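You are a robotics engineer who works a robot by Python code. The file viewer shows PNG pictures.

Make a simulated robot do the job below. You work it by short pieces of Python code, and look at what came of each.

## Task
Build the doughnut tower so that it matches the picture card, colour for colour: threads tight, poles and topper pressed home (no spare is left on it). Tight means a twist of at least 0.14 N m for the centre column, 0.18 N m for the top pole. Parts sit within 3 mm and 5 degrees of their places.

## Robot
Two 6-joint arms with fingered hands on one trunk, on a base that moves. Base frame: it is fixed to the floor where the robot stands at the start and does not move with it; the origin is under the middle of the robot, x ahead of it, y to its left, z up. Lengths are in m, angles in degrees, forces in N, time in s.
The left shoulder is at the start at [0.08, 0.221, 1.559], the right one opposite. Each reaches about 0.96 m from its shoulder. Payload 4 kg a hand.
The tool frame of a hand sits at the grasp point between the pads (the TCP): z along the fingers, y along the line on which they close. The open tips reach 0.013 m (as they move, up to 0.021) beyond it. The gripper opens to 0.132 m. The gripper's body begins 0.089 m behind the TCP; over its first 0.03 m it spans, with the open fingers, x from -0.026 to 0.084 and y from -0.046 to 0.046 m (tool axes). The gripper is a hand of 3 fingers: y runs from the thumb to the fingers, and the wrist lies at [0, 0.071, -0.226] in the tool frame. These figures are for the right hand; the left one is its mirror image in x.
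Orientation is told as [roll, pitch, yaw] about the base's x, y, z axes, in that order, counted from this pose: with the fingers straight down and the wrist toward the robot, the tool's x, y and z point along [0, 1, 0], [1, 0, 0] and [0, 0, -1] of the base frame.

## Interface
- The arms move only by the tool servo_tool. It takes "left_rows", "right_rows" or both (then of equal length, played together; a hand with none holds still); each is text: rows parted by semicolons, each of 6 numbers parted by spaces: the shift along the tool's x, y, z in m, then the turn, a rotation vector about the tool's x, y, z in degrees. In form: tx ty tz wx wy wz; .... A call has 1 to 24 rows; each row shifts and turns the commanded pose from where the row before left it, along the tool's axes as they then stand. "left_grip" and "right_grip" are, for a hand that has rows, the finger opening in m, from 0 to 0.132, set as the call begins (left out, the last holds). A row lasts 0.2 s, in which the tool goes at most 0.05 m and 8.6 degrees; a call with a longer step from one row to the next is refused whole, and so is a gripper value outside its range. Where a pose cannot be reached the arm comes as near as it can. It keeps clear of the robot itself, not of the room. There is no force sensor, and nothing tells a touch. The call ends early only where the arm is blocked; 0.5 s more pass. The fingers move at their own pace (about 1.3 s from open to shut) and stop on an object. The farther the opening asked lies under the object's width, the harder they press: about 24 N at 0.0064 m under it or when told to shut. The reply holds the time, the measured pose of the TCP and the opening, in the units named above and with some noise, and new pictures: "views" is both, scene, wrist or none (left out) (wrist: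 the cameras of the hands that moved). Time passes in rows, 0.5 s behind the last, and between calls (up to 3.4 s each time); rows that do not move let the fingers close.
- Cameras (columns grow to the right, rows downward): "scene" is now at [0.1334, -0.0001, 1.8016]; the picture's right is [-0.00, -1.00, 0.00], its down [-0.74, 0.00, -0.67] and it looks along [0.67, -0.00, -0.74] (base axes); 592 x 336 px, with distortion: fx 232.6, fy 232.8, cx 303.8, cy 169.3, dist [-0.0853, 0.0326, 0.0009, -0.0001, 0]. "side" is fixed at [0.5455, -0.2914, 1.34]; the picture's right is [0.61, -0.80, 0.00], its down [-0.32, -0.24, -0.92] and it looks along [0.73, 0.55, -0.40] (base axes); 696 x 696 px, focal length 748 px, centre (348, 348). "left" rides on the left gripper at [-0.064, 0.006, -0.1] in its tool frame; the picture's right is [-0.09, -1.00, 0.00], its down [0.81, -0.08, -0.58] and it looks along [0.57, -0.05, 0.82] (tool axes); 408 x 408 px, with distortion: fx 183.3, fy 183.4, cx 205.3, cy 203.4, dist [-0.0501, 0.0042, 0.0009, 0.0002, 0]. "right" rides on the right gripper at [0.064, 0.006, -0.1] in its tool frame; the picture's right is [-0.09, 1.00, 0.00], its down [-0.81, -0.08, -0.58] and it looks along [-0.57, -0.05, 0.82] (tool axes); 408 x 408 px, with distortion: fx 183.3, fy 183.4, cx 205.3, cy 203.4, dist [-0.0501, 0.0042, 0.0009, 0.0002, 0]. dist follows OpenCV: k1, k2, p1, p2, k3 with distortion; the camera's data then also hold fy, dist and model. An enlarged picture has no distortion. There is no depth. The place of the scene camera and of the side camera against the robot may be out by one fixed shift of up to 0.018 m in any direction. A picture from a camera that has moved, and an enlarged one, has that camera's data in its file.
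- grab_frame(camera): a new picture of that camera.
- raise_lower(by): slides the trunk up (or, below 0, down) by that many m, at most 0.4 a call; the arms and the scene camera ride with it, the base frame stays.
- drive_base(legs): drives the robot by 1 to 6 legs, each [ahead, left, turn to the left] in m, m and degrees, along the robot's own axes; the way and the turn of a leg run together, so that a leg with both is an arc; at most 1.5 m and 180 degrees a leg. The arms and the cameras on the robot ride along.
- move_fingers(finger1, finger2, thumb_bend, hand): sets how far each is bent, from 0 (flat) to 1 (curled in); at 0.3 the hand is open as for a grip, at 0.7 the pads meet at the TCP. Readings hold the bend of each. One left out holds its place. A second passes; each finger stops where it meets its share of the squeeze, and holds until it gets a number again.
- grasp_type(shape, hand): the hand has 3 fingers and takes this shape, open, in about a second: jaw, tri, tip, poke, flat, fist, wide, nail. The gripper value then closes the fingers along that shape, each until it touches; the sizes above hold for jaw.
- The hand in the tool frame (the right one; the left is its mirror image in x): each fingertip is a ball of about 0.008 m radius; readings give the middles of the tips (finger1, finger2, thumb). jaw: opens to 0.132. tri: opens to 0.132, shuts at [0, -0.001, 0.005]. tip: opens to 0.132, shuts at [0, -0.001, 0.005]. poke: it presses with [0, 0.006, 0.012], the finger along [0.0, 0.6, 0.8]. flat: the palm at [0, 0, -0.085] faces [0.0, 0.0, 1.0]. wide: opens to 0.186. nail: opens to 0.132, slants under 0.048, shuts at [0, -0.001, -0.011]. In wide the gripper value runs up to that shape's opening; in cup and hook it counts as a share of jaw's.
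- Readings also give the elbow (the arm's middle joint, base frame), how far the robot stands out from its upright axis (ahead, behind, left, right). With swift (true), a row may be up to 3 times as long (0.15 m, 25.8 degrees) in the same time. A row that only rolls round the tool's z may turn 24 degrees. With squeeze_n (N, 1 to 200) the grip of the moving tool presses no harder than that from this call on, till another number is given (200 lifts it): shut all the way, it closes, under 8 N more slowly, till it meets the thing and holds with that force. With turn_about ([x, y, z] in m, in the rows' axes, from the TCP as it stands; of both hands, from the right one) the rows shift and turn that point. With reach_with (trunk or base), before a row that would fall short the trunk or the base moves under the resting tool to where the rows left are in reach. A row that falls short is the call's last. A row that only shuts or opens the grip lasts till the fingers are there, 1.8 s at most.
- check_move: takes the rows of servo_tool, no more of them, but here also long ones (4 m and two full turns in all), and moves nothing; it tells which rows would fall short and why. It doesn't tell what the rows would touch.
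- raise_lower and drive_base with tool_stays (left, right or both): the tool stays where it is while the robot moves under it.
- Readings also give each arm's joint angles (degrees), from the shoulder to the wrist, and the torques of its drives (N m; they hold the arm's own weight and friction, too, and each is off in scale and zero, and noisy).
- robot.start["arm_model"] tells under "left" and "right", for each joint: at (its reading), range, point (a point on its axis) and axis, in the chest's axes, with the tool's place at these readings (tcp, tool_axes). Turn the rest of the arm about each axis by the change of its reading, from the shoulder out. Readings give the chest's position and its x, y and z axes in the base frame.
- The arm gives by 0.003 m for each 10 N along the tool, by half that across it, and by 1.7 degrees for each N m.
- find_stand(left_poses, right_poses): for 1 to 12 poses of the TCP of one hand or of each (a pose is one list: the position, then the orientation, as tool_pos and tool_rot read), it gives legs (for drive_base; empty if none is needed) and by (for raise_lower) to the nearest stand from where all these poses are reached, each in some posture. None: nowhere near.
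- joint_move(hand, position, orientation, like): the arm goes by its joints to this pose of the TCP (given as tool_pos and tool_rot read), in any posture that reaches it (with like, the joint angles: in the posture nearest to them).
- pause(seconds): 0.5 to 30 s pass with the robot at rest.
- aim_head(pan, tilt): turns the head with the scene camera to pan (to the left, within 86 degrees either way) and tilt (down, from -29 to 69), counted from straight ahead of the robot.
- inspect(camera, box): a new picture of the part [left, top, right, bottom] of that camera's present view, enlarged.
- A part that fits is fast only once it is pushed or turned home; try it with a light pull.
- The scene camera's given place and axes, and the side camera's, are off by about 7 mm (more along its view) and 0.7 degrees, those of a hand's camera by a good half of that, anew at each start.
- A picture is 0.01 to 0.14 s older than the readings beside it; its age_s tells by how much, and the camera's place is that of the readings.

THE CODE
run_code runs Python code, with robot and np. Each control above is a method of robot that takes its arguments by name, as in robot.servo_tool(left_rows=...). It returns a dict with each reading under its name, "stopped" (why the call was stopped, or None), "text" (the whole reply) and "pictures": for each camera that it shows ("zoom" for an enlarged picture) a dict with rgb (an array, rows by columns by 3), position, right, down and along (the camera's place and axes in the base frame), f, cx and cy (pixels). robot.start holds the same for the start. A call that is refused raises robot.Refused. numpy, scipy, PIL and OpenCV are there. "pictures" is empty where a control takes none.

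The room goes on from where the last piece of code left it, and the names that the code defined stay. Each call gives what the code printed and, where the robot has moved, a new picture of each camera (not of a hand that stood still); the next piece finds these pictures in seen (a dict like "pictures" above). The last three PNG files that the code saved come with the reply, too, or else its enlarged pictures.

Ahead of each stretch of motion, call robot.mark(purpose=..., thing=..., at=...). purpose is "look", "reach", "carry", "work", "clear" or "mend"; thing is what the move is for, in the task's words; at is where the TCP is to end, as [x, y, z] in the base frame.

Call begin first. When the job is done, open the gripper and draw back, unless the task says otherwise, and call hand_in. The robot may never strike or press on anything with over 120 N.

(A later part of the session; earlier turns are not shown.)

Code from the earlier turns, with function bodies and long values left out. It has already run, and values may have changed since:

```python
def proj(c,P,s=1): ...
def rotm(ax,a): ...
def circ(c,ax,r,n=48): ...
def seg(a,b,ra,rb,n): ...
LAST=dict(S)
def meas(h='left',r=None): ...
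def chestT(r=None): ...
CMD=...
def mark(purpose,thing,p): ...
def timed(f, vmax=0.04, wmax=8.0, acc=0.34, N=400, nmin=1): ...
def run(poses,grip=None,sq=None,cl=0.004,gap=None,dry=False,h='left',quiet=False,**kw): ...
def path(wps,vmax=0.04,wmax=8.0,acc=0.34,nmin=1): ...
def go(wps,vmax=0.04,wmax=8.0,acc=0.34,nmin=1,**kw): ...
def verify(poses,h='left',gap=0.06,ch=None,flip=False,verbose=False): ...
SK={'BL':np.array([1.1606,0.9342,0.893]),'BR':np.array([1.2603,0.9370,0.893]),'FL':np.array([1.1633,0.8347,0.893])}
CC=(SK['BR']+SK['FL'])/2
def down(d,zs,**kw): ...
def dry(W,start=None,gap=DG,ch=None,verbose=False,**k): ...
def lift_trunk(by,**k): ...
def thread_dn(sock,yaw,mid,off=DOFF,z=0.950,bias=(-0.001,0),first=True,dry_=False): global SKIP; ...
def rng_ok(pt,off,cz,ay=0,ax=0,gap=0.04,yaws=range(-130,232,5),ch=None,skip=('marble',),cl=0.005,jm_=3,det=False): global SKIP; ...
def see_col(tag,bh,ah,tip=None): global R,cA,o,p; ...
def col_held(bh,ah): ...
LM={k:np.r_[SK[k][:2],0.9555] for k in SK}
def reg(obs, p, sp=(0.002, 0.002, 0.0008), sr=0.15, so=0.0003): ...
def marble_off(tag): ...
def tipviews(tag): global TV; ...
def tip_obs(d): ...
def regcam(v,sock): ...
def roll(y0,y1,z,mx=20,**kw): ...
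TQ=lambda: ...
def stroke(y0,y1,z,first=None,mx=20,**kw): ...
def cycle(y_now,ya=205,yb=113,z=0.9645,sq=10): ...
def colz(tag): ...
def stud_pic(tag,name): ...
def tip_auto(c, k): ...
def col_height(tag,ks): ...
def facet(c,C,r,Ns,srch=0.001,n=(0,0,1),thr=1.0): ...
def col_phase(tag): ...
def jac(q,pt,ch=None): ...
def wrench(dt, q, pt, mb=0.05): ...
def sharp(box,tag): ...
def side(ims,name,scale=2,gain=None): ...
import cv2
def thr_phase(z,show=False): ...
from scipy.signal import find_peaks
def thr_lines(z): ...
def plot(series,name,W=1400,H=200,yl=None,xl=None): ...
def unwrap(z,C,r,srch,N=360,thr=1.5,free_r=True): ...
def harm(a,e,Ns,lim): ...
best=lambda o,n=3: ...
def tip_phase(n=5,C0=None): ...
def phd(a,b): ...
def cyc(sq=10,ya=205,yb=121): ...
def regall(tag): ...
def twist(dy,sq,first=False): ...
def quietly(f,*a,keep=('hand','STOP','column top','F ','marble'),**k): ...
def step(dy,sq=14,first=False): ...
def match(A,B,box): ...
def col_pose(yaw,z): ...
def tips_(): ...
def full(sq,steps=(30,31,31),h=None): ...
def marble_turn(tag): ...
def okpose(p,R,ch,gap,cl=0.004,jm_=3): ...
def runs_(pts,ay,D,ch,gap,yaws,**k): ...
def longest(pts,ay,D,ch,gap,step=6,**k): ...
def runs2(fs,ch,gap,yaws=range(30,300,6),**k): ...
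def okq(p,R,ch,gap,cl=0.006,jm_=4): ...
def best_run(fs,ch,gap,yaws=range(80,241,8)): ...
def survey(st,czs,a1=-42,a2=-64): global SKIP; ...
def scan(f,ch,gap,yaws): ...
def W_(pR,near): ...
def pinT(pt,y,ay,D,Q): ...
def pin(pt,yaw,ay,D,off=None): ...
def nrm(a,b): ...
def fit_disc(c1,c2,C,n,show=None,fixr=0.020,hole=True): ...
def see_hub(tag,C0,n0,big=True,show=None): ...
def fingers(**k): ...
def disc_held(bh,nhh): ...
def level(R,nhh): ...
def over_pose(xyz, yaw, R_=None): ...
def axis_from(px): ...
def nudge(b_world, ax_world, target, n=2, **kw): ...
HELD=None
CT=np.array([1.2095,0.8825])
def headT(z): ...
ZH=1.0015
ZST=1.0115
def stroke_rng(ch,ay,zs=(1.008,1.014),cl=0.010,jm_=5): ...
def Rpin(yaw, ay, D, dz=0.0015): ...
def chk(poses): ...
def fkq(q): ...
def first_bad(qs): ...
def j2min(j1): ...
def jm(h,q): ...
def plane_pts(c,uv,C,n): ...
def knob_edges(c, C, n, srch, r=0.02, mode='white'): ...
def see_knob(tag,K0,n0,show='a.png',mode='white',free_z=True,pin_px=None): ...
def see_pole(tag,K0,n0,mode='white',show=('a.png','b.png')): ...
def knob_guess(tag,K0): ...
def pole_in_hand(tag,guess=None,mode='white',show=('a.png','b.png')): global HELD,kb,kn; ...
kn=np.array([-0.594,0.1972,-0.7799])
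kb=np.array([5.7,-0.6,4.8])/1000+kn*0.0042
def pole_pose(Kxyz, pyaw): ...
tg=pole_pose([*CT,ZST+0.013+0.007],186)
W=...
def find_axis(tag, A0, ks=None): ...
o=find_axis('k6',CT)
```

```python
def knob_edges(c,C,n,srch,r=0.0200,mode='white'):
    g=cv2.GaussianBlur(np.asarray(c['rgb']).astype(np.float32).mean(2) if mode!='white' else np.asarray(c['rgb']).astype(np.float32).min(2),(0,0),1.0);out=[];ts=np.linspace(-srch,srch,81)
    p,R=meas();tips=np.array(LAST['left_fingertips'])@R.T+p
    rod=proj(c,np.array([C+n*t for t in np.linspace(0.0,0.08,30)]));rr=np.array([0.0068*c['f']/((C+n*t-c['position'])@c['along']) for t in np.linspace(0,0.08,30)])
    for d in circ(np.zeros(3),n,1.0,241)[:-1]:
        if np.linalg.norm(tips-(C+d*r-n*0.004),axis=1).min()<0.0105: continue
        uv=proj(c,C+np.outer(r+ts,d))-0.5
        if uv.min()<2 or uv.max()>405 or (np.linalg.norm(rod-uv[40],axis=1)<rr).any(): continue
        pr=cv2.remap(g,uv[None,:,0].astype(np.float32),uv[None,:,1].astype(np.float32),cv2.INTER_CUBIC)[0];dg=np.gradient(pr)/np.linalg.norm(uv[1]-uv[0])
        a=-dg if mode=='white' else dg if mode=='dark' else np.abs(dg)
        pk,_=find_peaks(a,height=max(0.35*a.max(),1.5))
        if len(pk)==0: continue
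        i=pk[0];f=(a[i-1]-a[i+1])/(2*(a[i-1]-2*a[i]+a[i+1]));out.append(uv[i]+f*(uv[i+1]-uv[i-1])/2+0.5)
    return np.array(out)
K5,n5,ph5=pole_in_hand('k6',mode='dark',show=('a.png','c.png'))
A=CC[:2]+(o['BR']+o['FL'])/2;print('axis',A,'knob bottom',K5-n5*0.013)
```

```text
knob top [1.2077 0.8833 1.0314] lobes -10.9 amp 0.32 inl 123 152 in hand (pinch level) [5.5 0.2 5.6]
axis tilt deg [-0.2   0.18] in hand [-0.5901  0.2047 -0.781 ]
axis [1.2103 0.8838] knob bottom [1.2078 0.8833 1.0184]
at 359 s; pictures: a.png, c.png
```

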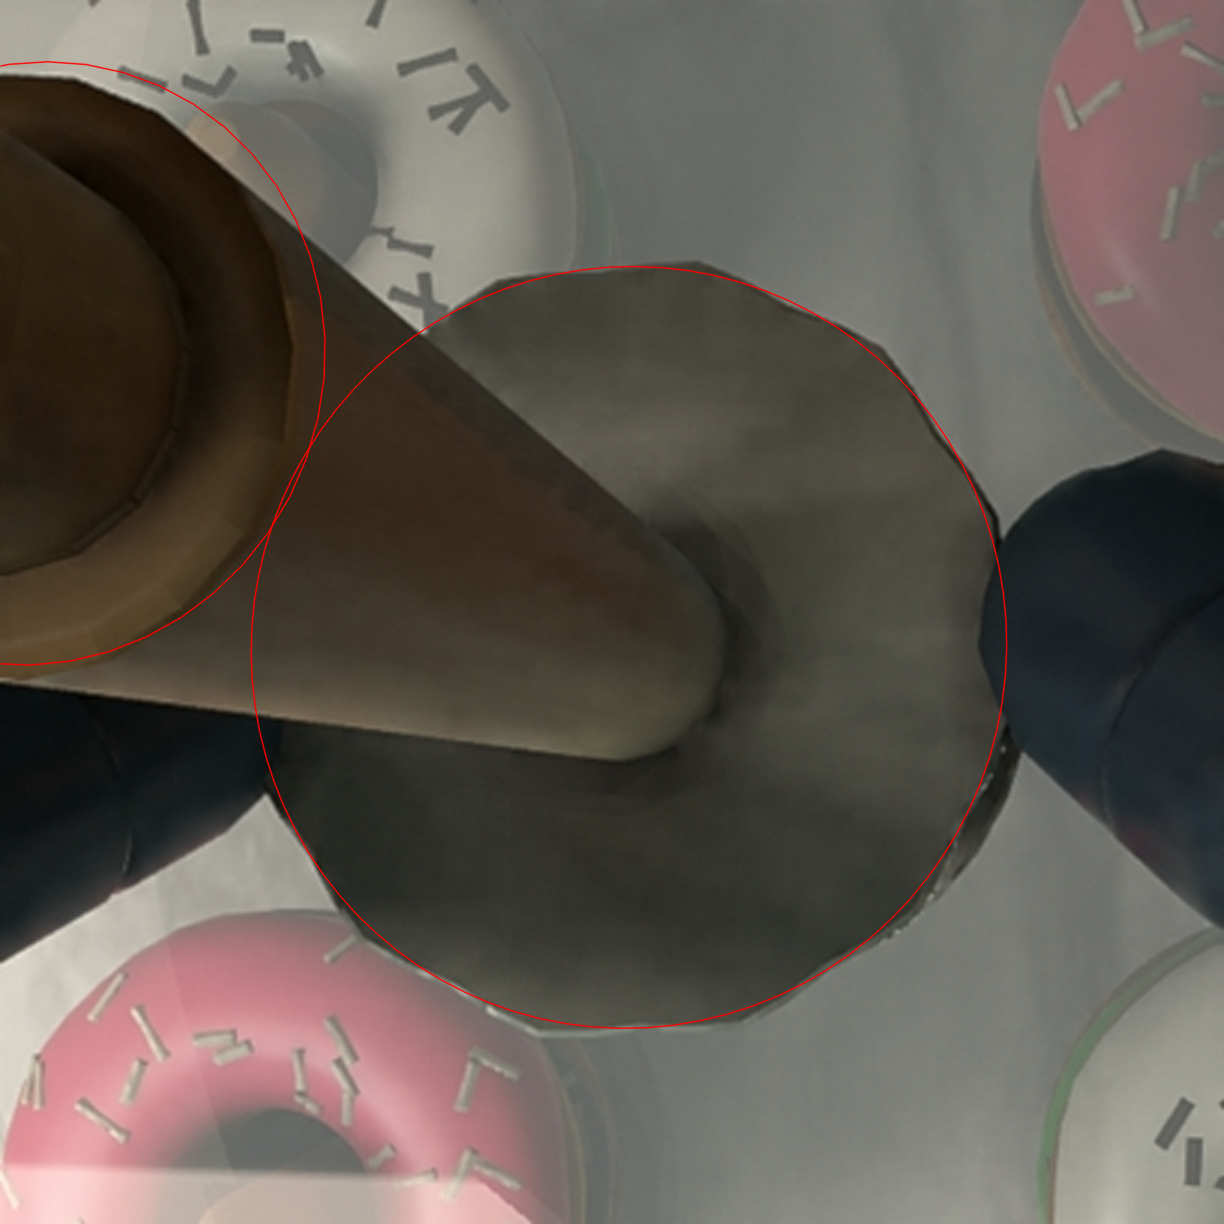

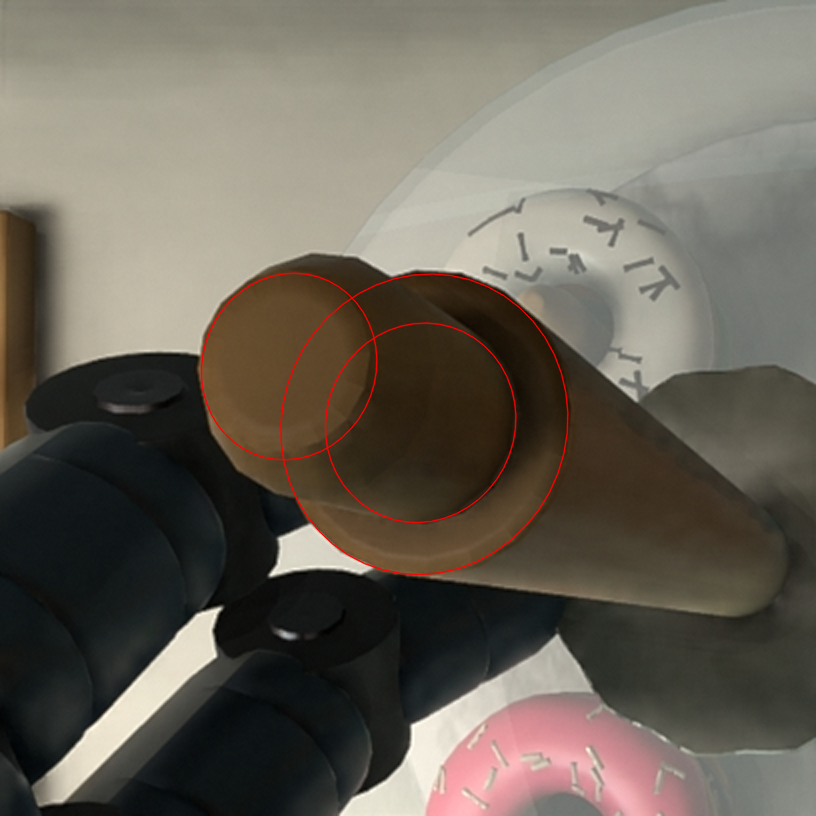

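```python
SKIP={'marble','toppole','knob','colstud','hub'}
nudge(K5-n5*0.013,n5,[*A,1.0140],gap=0.058)
K5,n5,ph5=pole_in_hand('k7',mode='dark',show=('a.png','c.png'))
o=find_axis('k7',A);A=CC[:2]+(o['BR']+o['FL'])/2;print('\naxis',A,'knob bottom',K5-n5*0.013,TQ())
```

```text
2 rows ((0.0147, 'wrist-shelf', 1), 44.2, 'maxdq', 0.8) every row is in reach
t 360.3 left p [1.2124 0.884  1.0294] err mm [-1.  -0.5 -0.4] rot [0.19 0.1  0.04] gap 0.0485 q [12.3, 38.8, 0.0, 60.9, -2.1, -56.3, 122.8] chest z 1.469 stopped None
knob top [1.2107 0.8831 1.0261] lobes -10.9 amp 0.34 inl 133 160 in hand (pinch level) [5.4 0.1 5.5]
axis tilt deg [-0.09 -0.42] in hand [-0.591   0.2074 -0.7796]
BL 6.0 [1.1 2.8] | BR 6.2 [-0.2 -0.6] | FL 7.8 [-0.7 -0.5] | FR 6.5 [-1.6 -0.8] | 
axis [1.2099 0.8832] knob bottom [1.2107 0.8832 1.0131] [ 0.14 22.79  0.51  8.94 -0.35  0.48 -0.29]
at 360 s; pictures: scene, left, side, a.png, c.png, b.png
```

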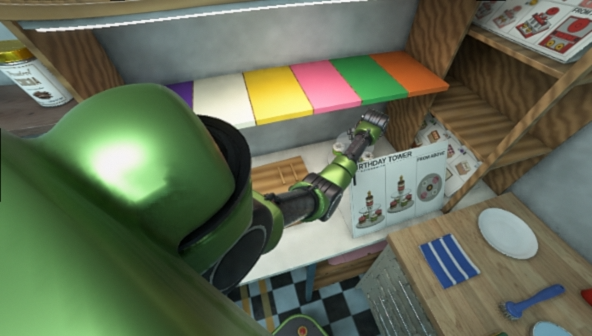

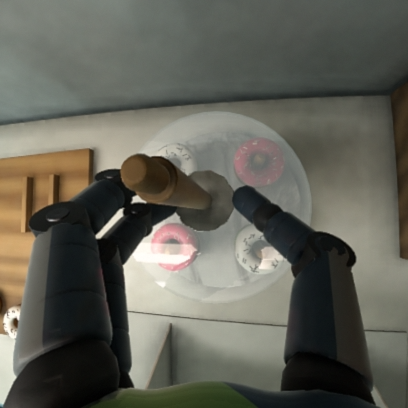

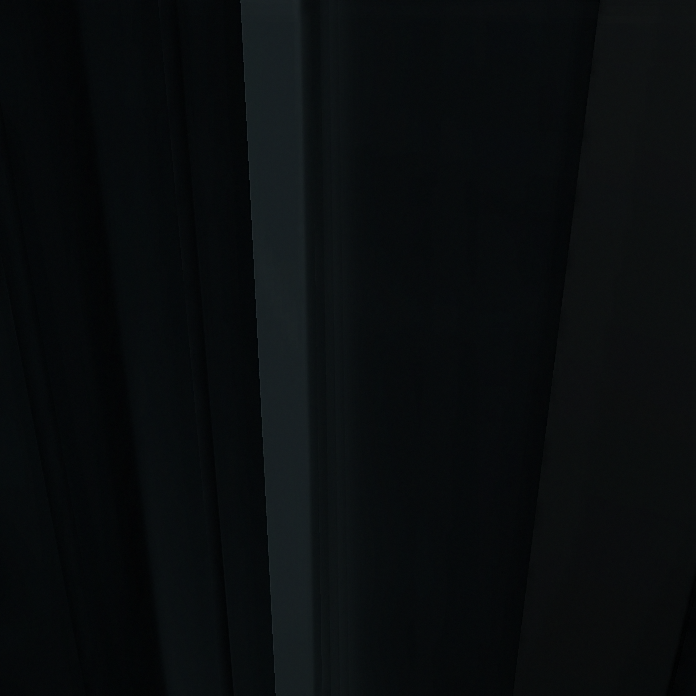

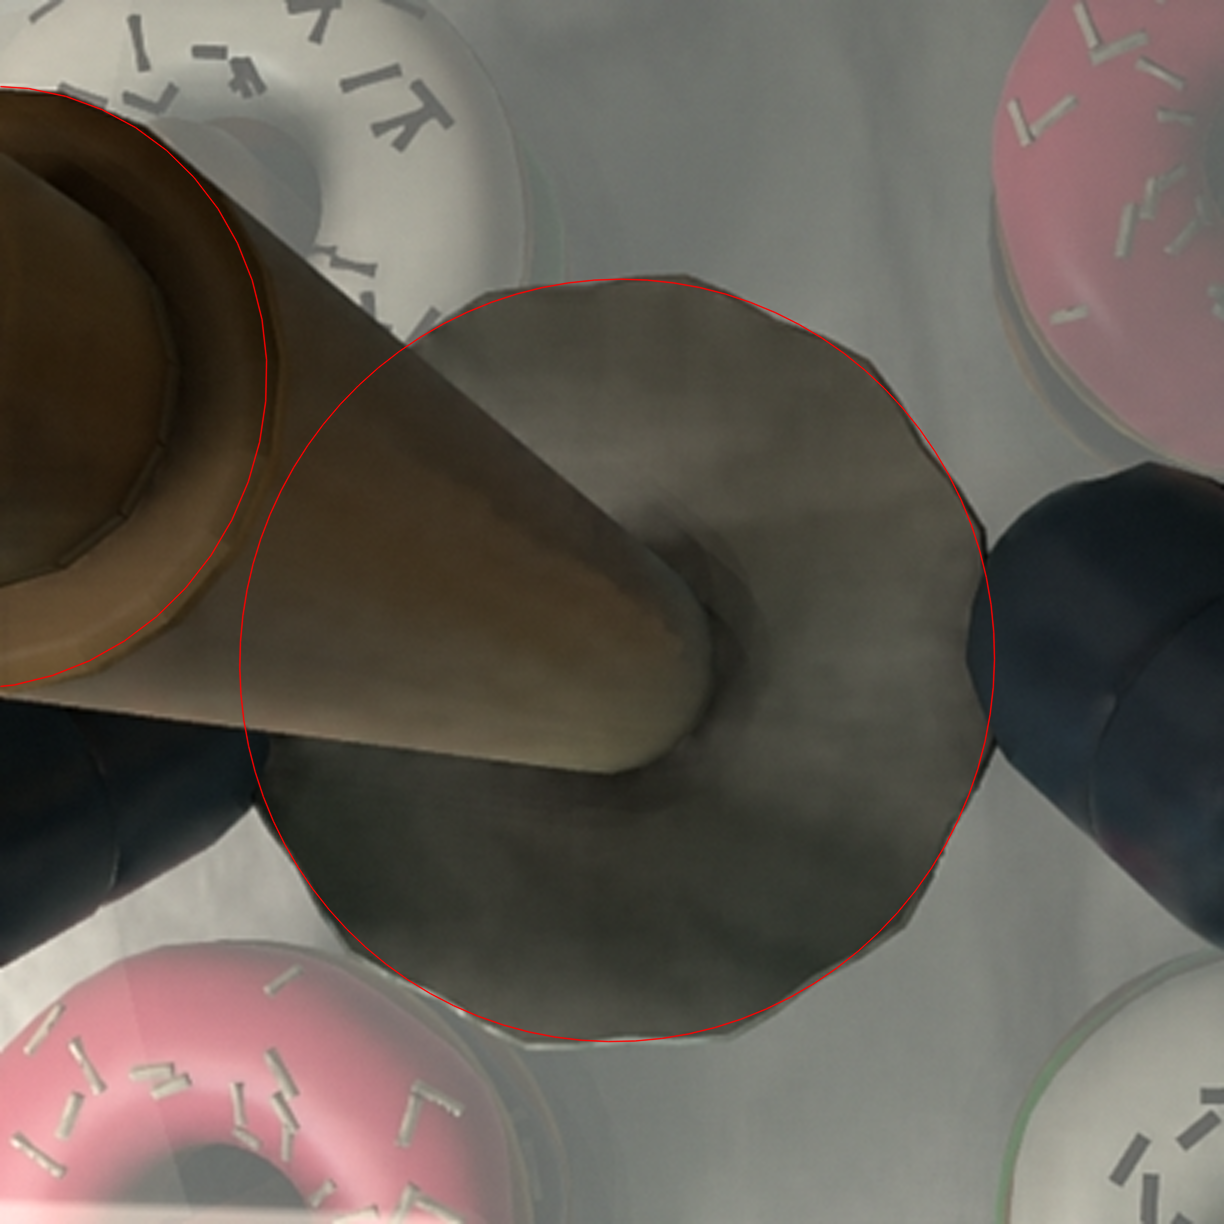

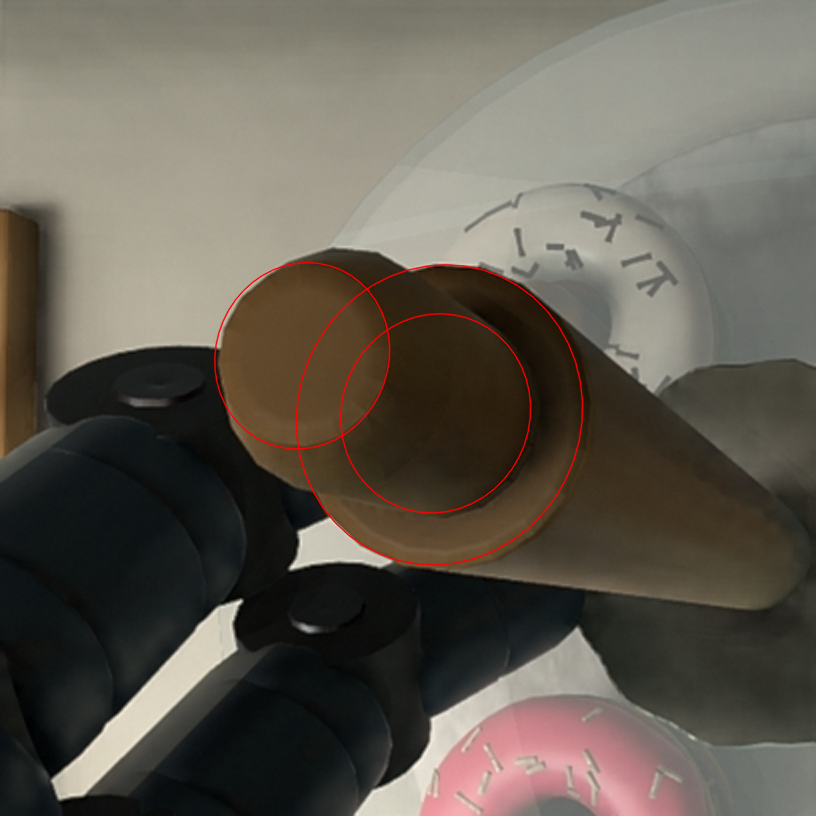

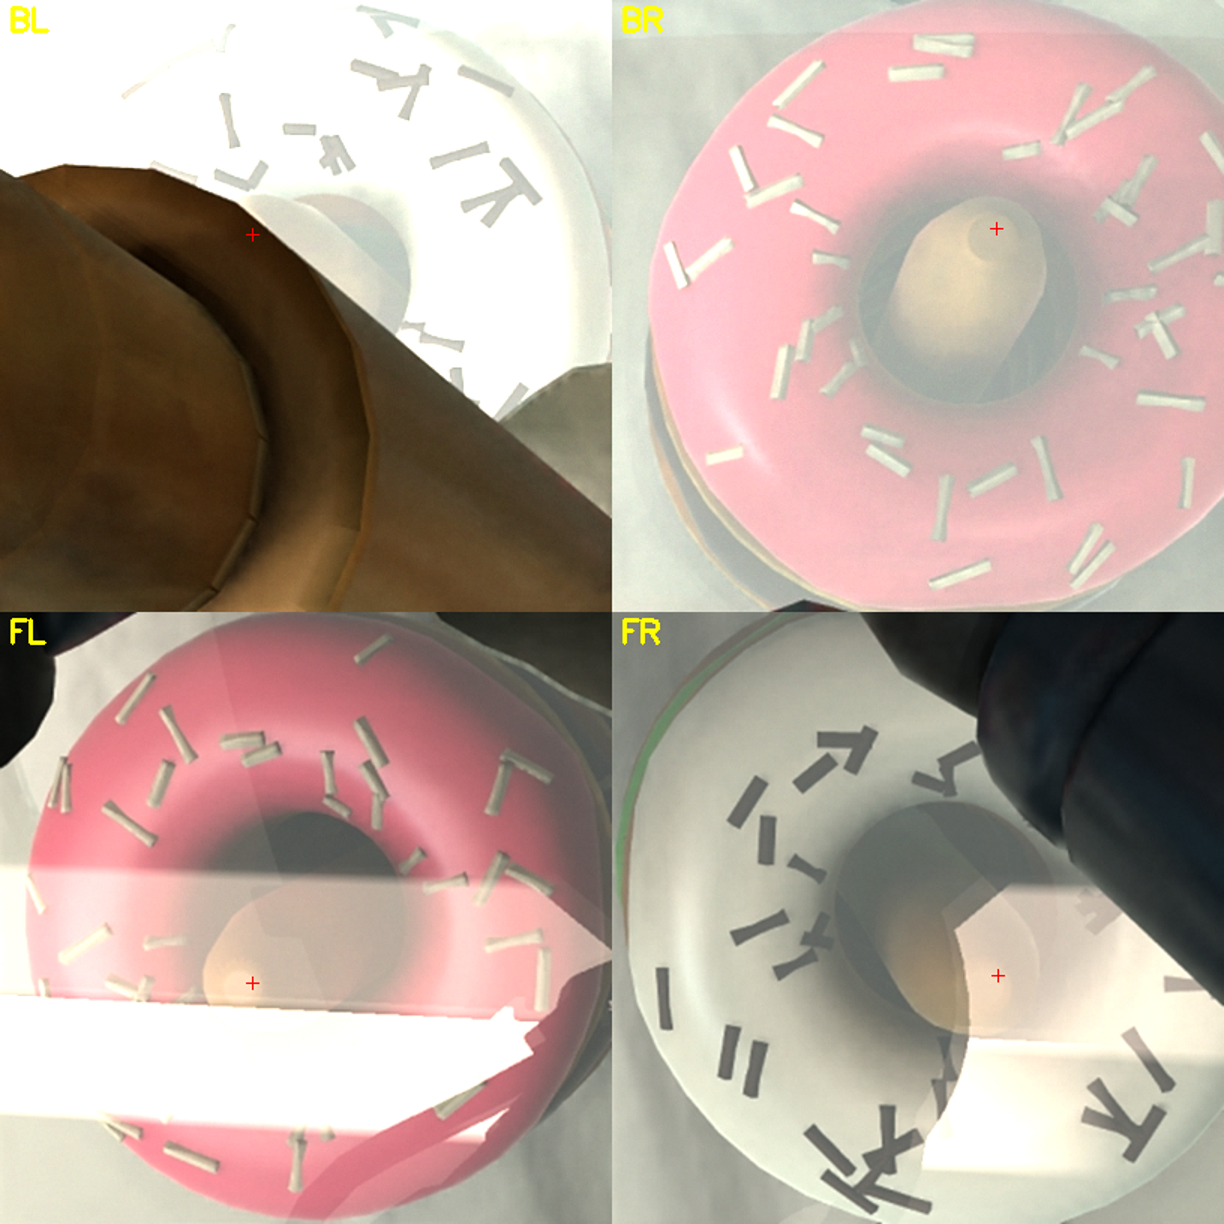

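```python
f0=TQ()
down(np.array([-0.0007,0.0]),[0.0006,0.002,0.004,0.006,0.0072],gap=0.058)
print(TQ()-f0,LAST['left_fingertips'])
K5,n5,ph5=pole_in_hand('k8',mode='dark',show=('a.png','c.png'))
o=find_axis('k8',A);print('\naxis',CC[:2]+(o['BR']+o['FL'])/2,'knob bottom',K5-n5*0.013)
```

```text
5 rows ((0.0167, 'fing-disc', 5), 43.3, 'maxdq', 0.3) every row is in reach
t 361.6 left p [1.2118 0.8833 1.0212] err mm [-0.8 -1.2 -1.4] rot [0.19 0.1  0.04] gap 0.0483 q [12.3, 38.7, 0.0, 59.8, -2.1, -55.1, 122.8] chest z 1.469 stopped None
[ 0.24  1.03  0.05  0.35 -0.29  0.26 -0.05] [[-0.0111, 0.0371, 0.0053], [0.0114, 0.027, 0.0076], [-0.0001, -0.0263, 0.0048]]
knob top [1.2099 0.8824 1.0179] lobes -11.5 amp 0.31 inl 112 159 in hand (pinch level) [5.5 0.3 5.6]
axis tilt deg [-0.14  0.23] in hand [-0.5998  0.2088 -0.7724]
BL 7.0 [3.  3.3] | BR 5.6 [-0.2 -1.6] | FL 6.5 [-1.4  0.3] | FR 6.8 [-0.7 -1.2] | 
axis [1.2091 0.8826] knob bottom [1.2099 0.8824 1.0049]
at 362 s; pictures: scene, left, side, a.png, c.png, b.png
```

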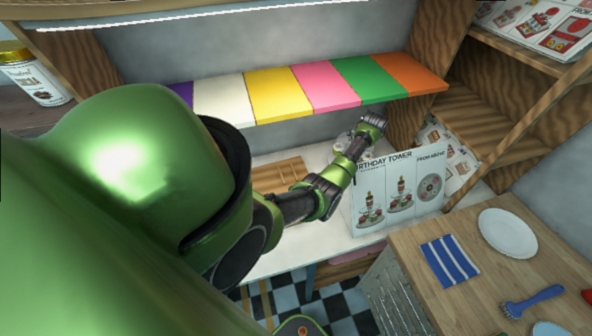

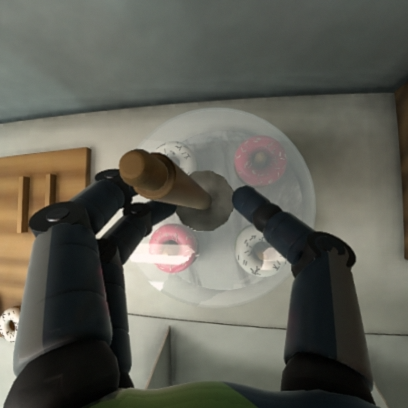

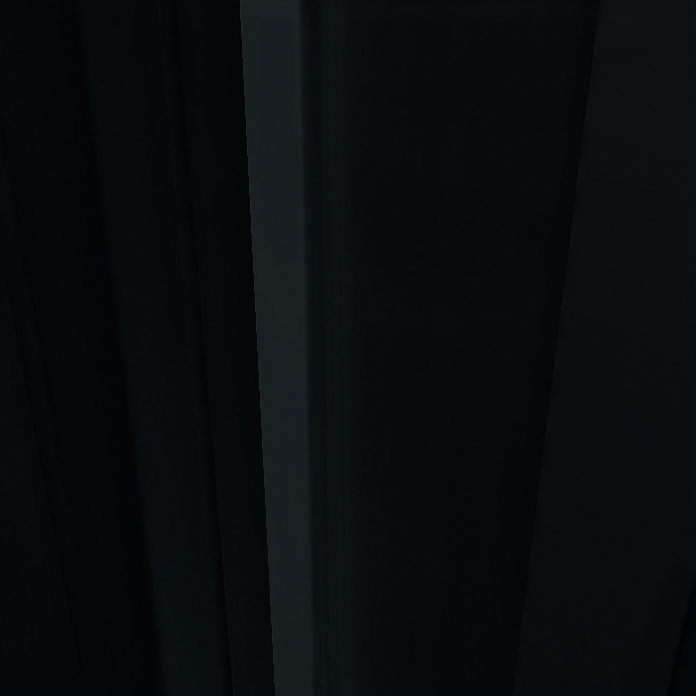

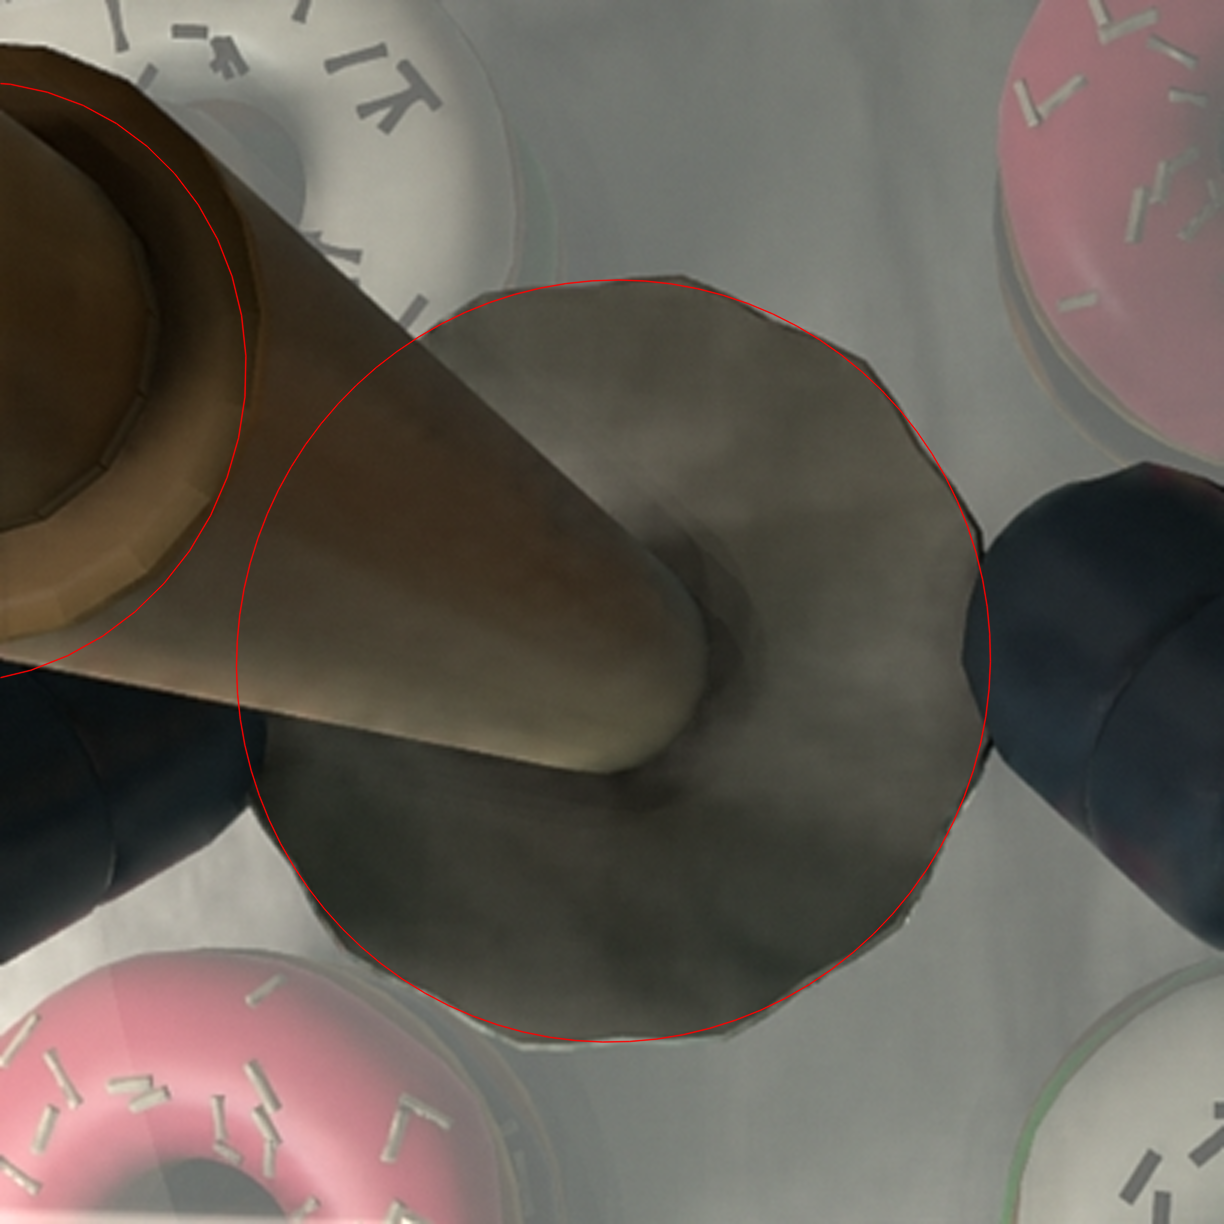

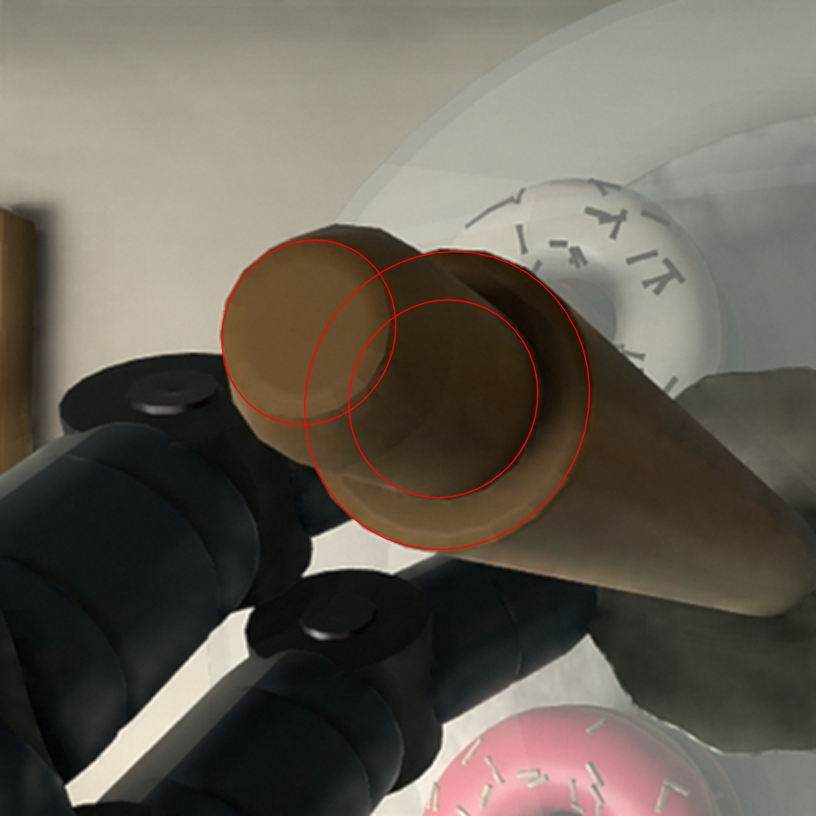

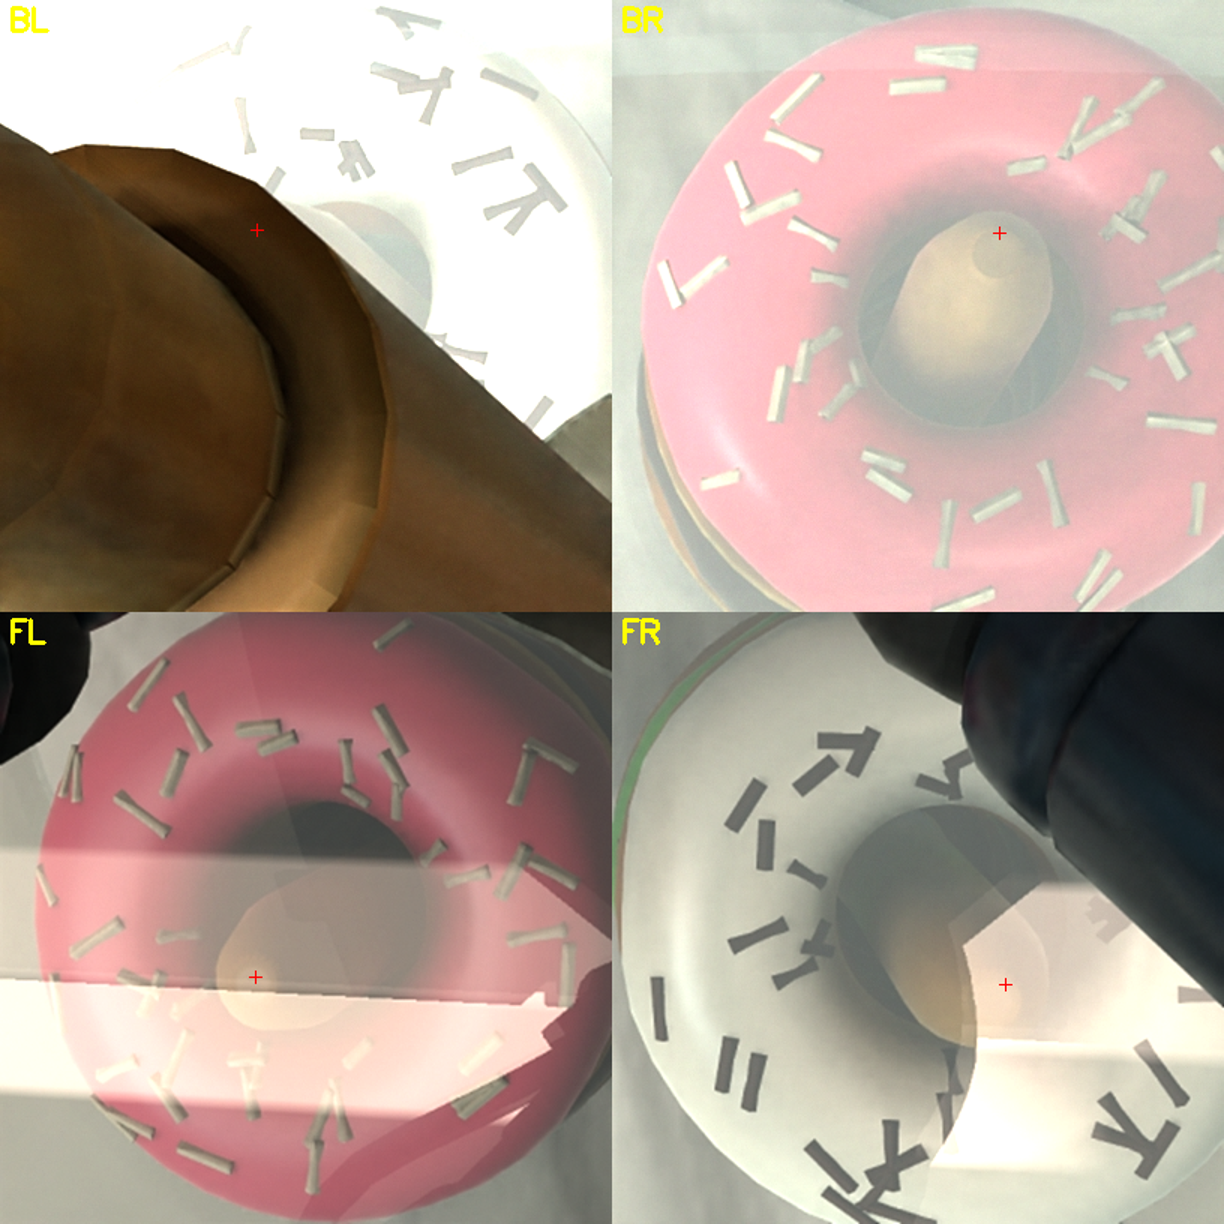

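```python
f0=TQ()
down(np.array([-0.0003,0.0]),[0.0012,0.0025],gap=0.058)
print(TQ()-f0,LAST['left_fingertips'])
K5,n5,ph5=pole_in_hand('k9',mode='dark',show=None);print(K5-n5*0.013)
```

```text
2 rows ((0.0142, 'fing-disc', 2), 42.9, 'maxdq', 0.2) every row is in reach
t 362.2 left p [1.2119 0.8832 1.0209] err mm [-0.4 -1.3  0.8] rot [0.29 0.1  0.02] gap 0.0483 q [12.3, 38.7, 0.0, 59.7, -2.1, -54.9, 122.8] chest z 1.469 stopped None
[ 0.32 -1.11  0.18 -1.4   0.18 -0.17  0.13] [[-0.0111, 0.0371, 0.0053], [0.0114, 0.027, 0.0076], [-0.0001, -0.0263, 0.0048]]
knob top [1.2099 0.8823 1.0179] lobes -11.1 amp 0.33 inl 121 159 in hand (pinch level) [5.4 0.4 5.2]
axis tilt deg [-0.05 -0.42] in hand [-0.5925  0.2066 -0.7786]
[1.2099 0.8824 1.0049]
at 362 s; pictures: scene, side, 1241_zoom.png, 1242_zoom.png, 1243_zoom.png
```

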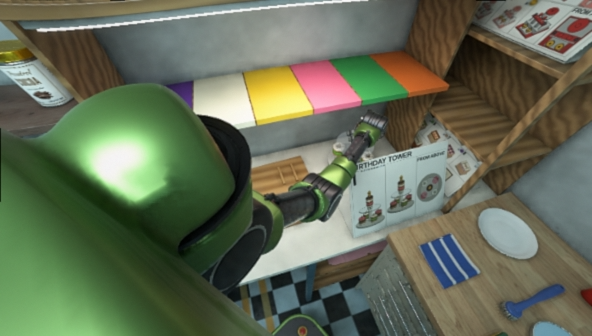

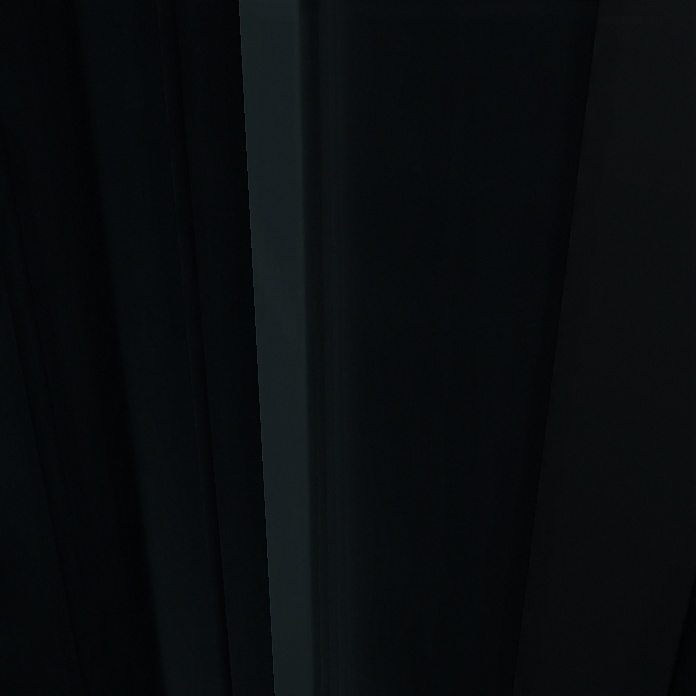

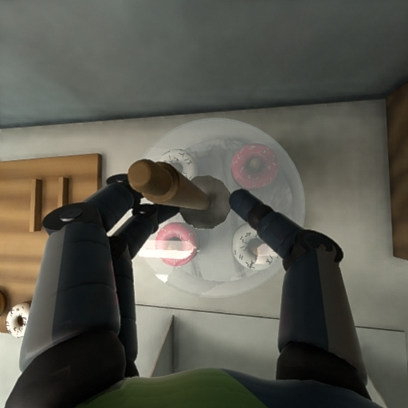

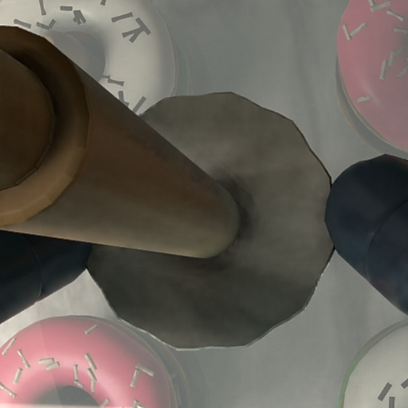

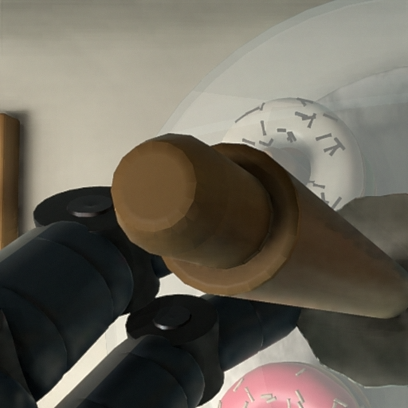

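```python
def pyaw(R): d=R@np.array([0.012,0.053,0.0015]);return np.degrees(np.arctan2(d[1],d[0]))%360
def turn_rows(dy,b,dz=0,dxy=(0,0),wmax=8.4):
    pc,Rc=CMD['left'];c=pc+Rc@b
    def f(s):
        R=rotm([0,0,1],np.radians(dy*s))@Rc;return c+np.r_[dxy,dz]*s-R@b,R
    return timed(f,0.045,wmax,0.4)
y=pyaw(CMD['left'][1]);print(y)
PS=turn_rows(107-y,kb,dz=-0.0002);print(verify(PS,gap=0.056))
mark('work','top pole',PS[-1][0])
run(PS,gap=0.056);print(TQ(),LAST['left_fingertips'])
K5,n5,ph5=pole_in_hand('s1',mode='dark',show=('a.png','c.png'))
o=find_axis('s1',A)
```

```text
186.00923562645545
((0.0142, 'fing-disc', 12), 23.3, 'maxdq', 10.4)
12 rows ((0.0142, 'fing-disc', 12), 23.3, 'maxdq', 10.4) every row is in reach
t 365.2 left p [1.2109 0.8816 1.0208] err mm [-0.8 -0.2  0.9] rot [ 0.05 -0.28 -0.18] gap 0.0483 q [28.5, 46.3, 0.0, 45.6, 43.7, -93.3, 28.9] chest z 1.469 stopped None
[ 0.08 23.95  0.53  7.26  0.47  0.43 -0.32] [[-0.0111, 0.0371, 0.0053], [0.0114, 0.027, 0.0076], [-0.0001, -0.0263, 0.0048]]
knob top [1.2096 0.8833 1.0189] lobes 2.1 amp 0.31 inl 132 160 in hand (pinch level) [4.7 0.5 4.4]
axis tilt deg [-0.33 -0.23] in hand [-0.594   0.2013 -0.7789]
BL 7.4 [-0.1  1.1] | BR 5.7 [0.3 0.1] | FL 7.2 [-0.3  1. ] | FR 7.3 [ 2.9 -0.1] |
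at 365 s; pictures: scene, left, side, a.png, c.png, b.png
```

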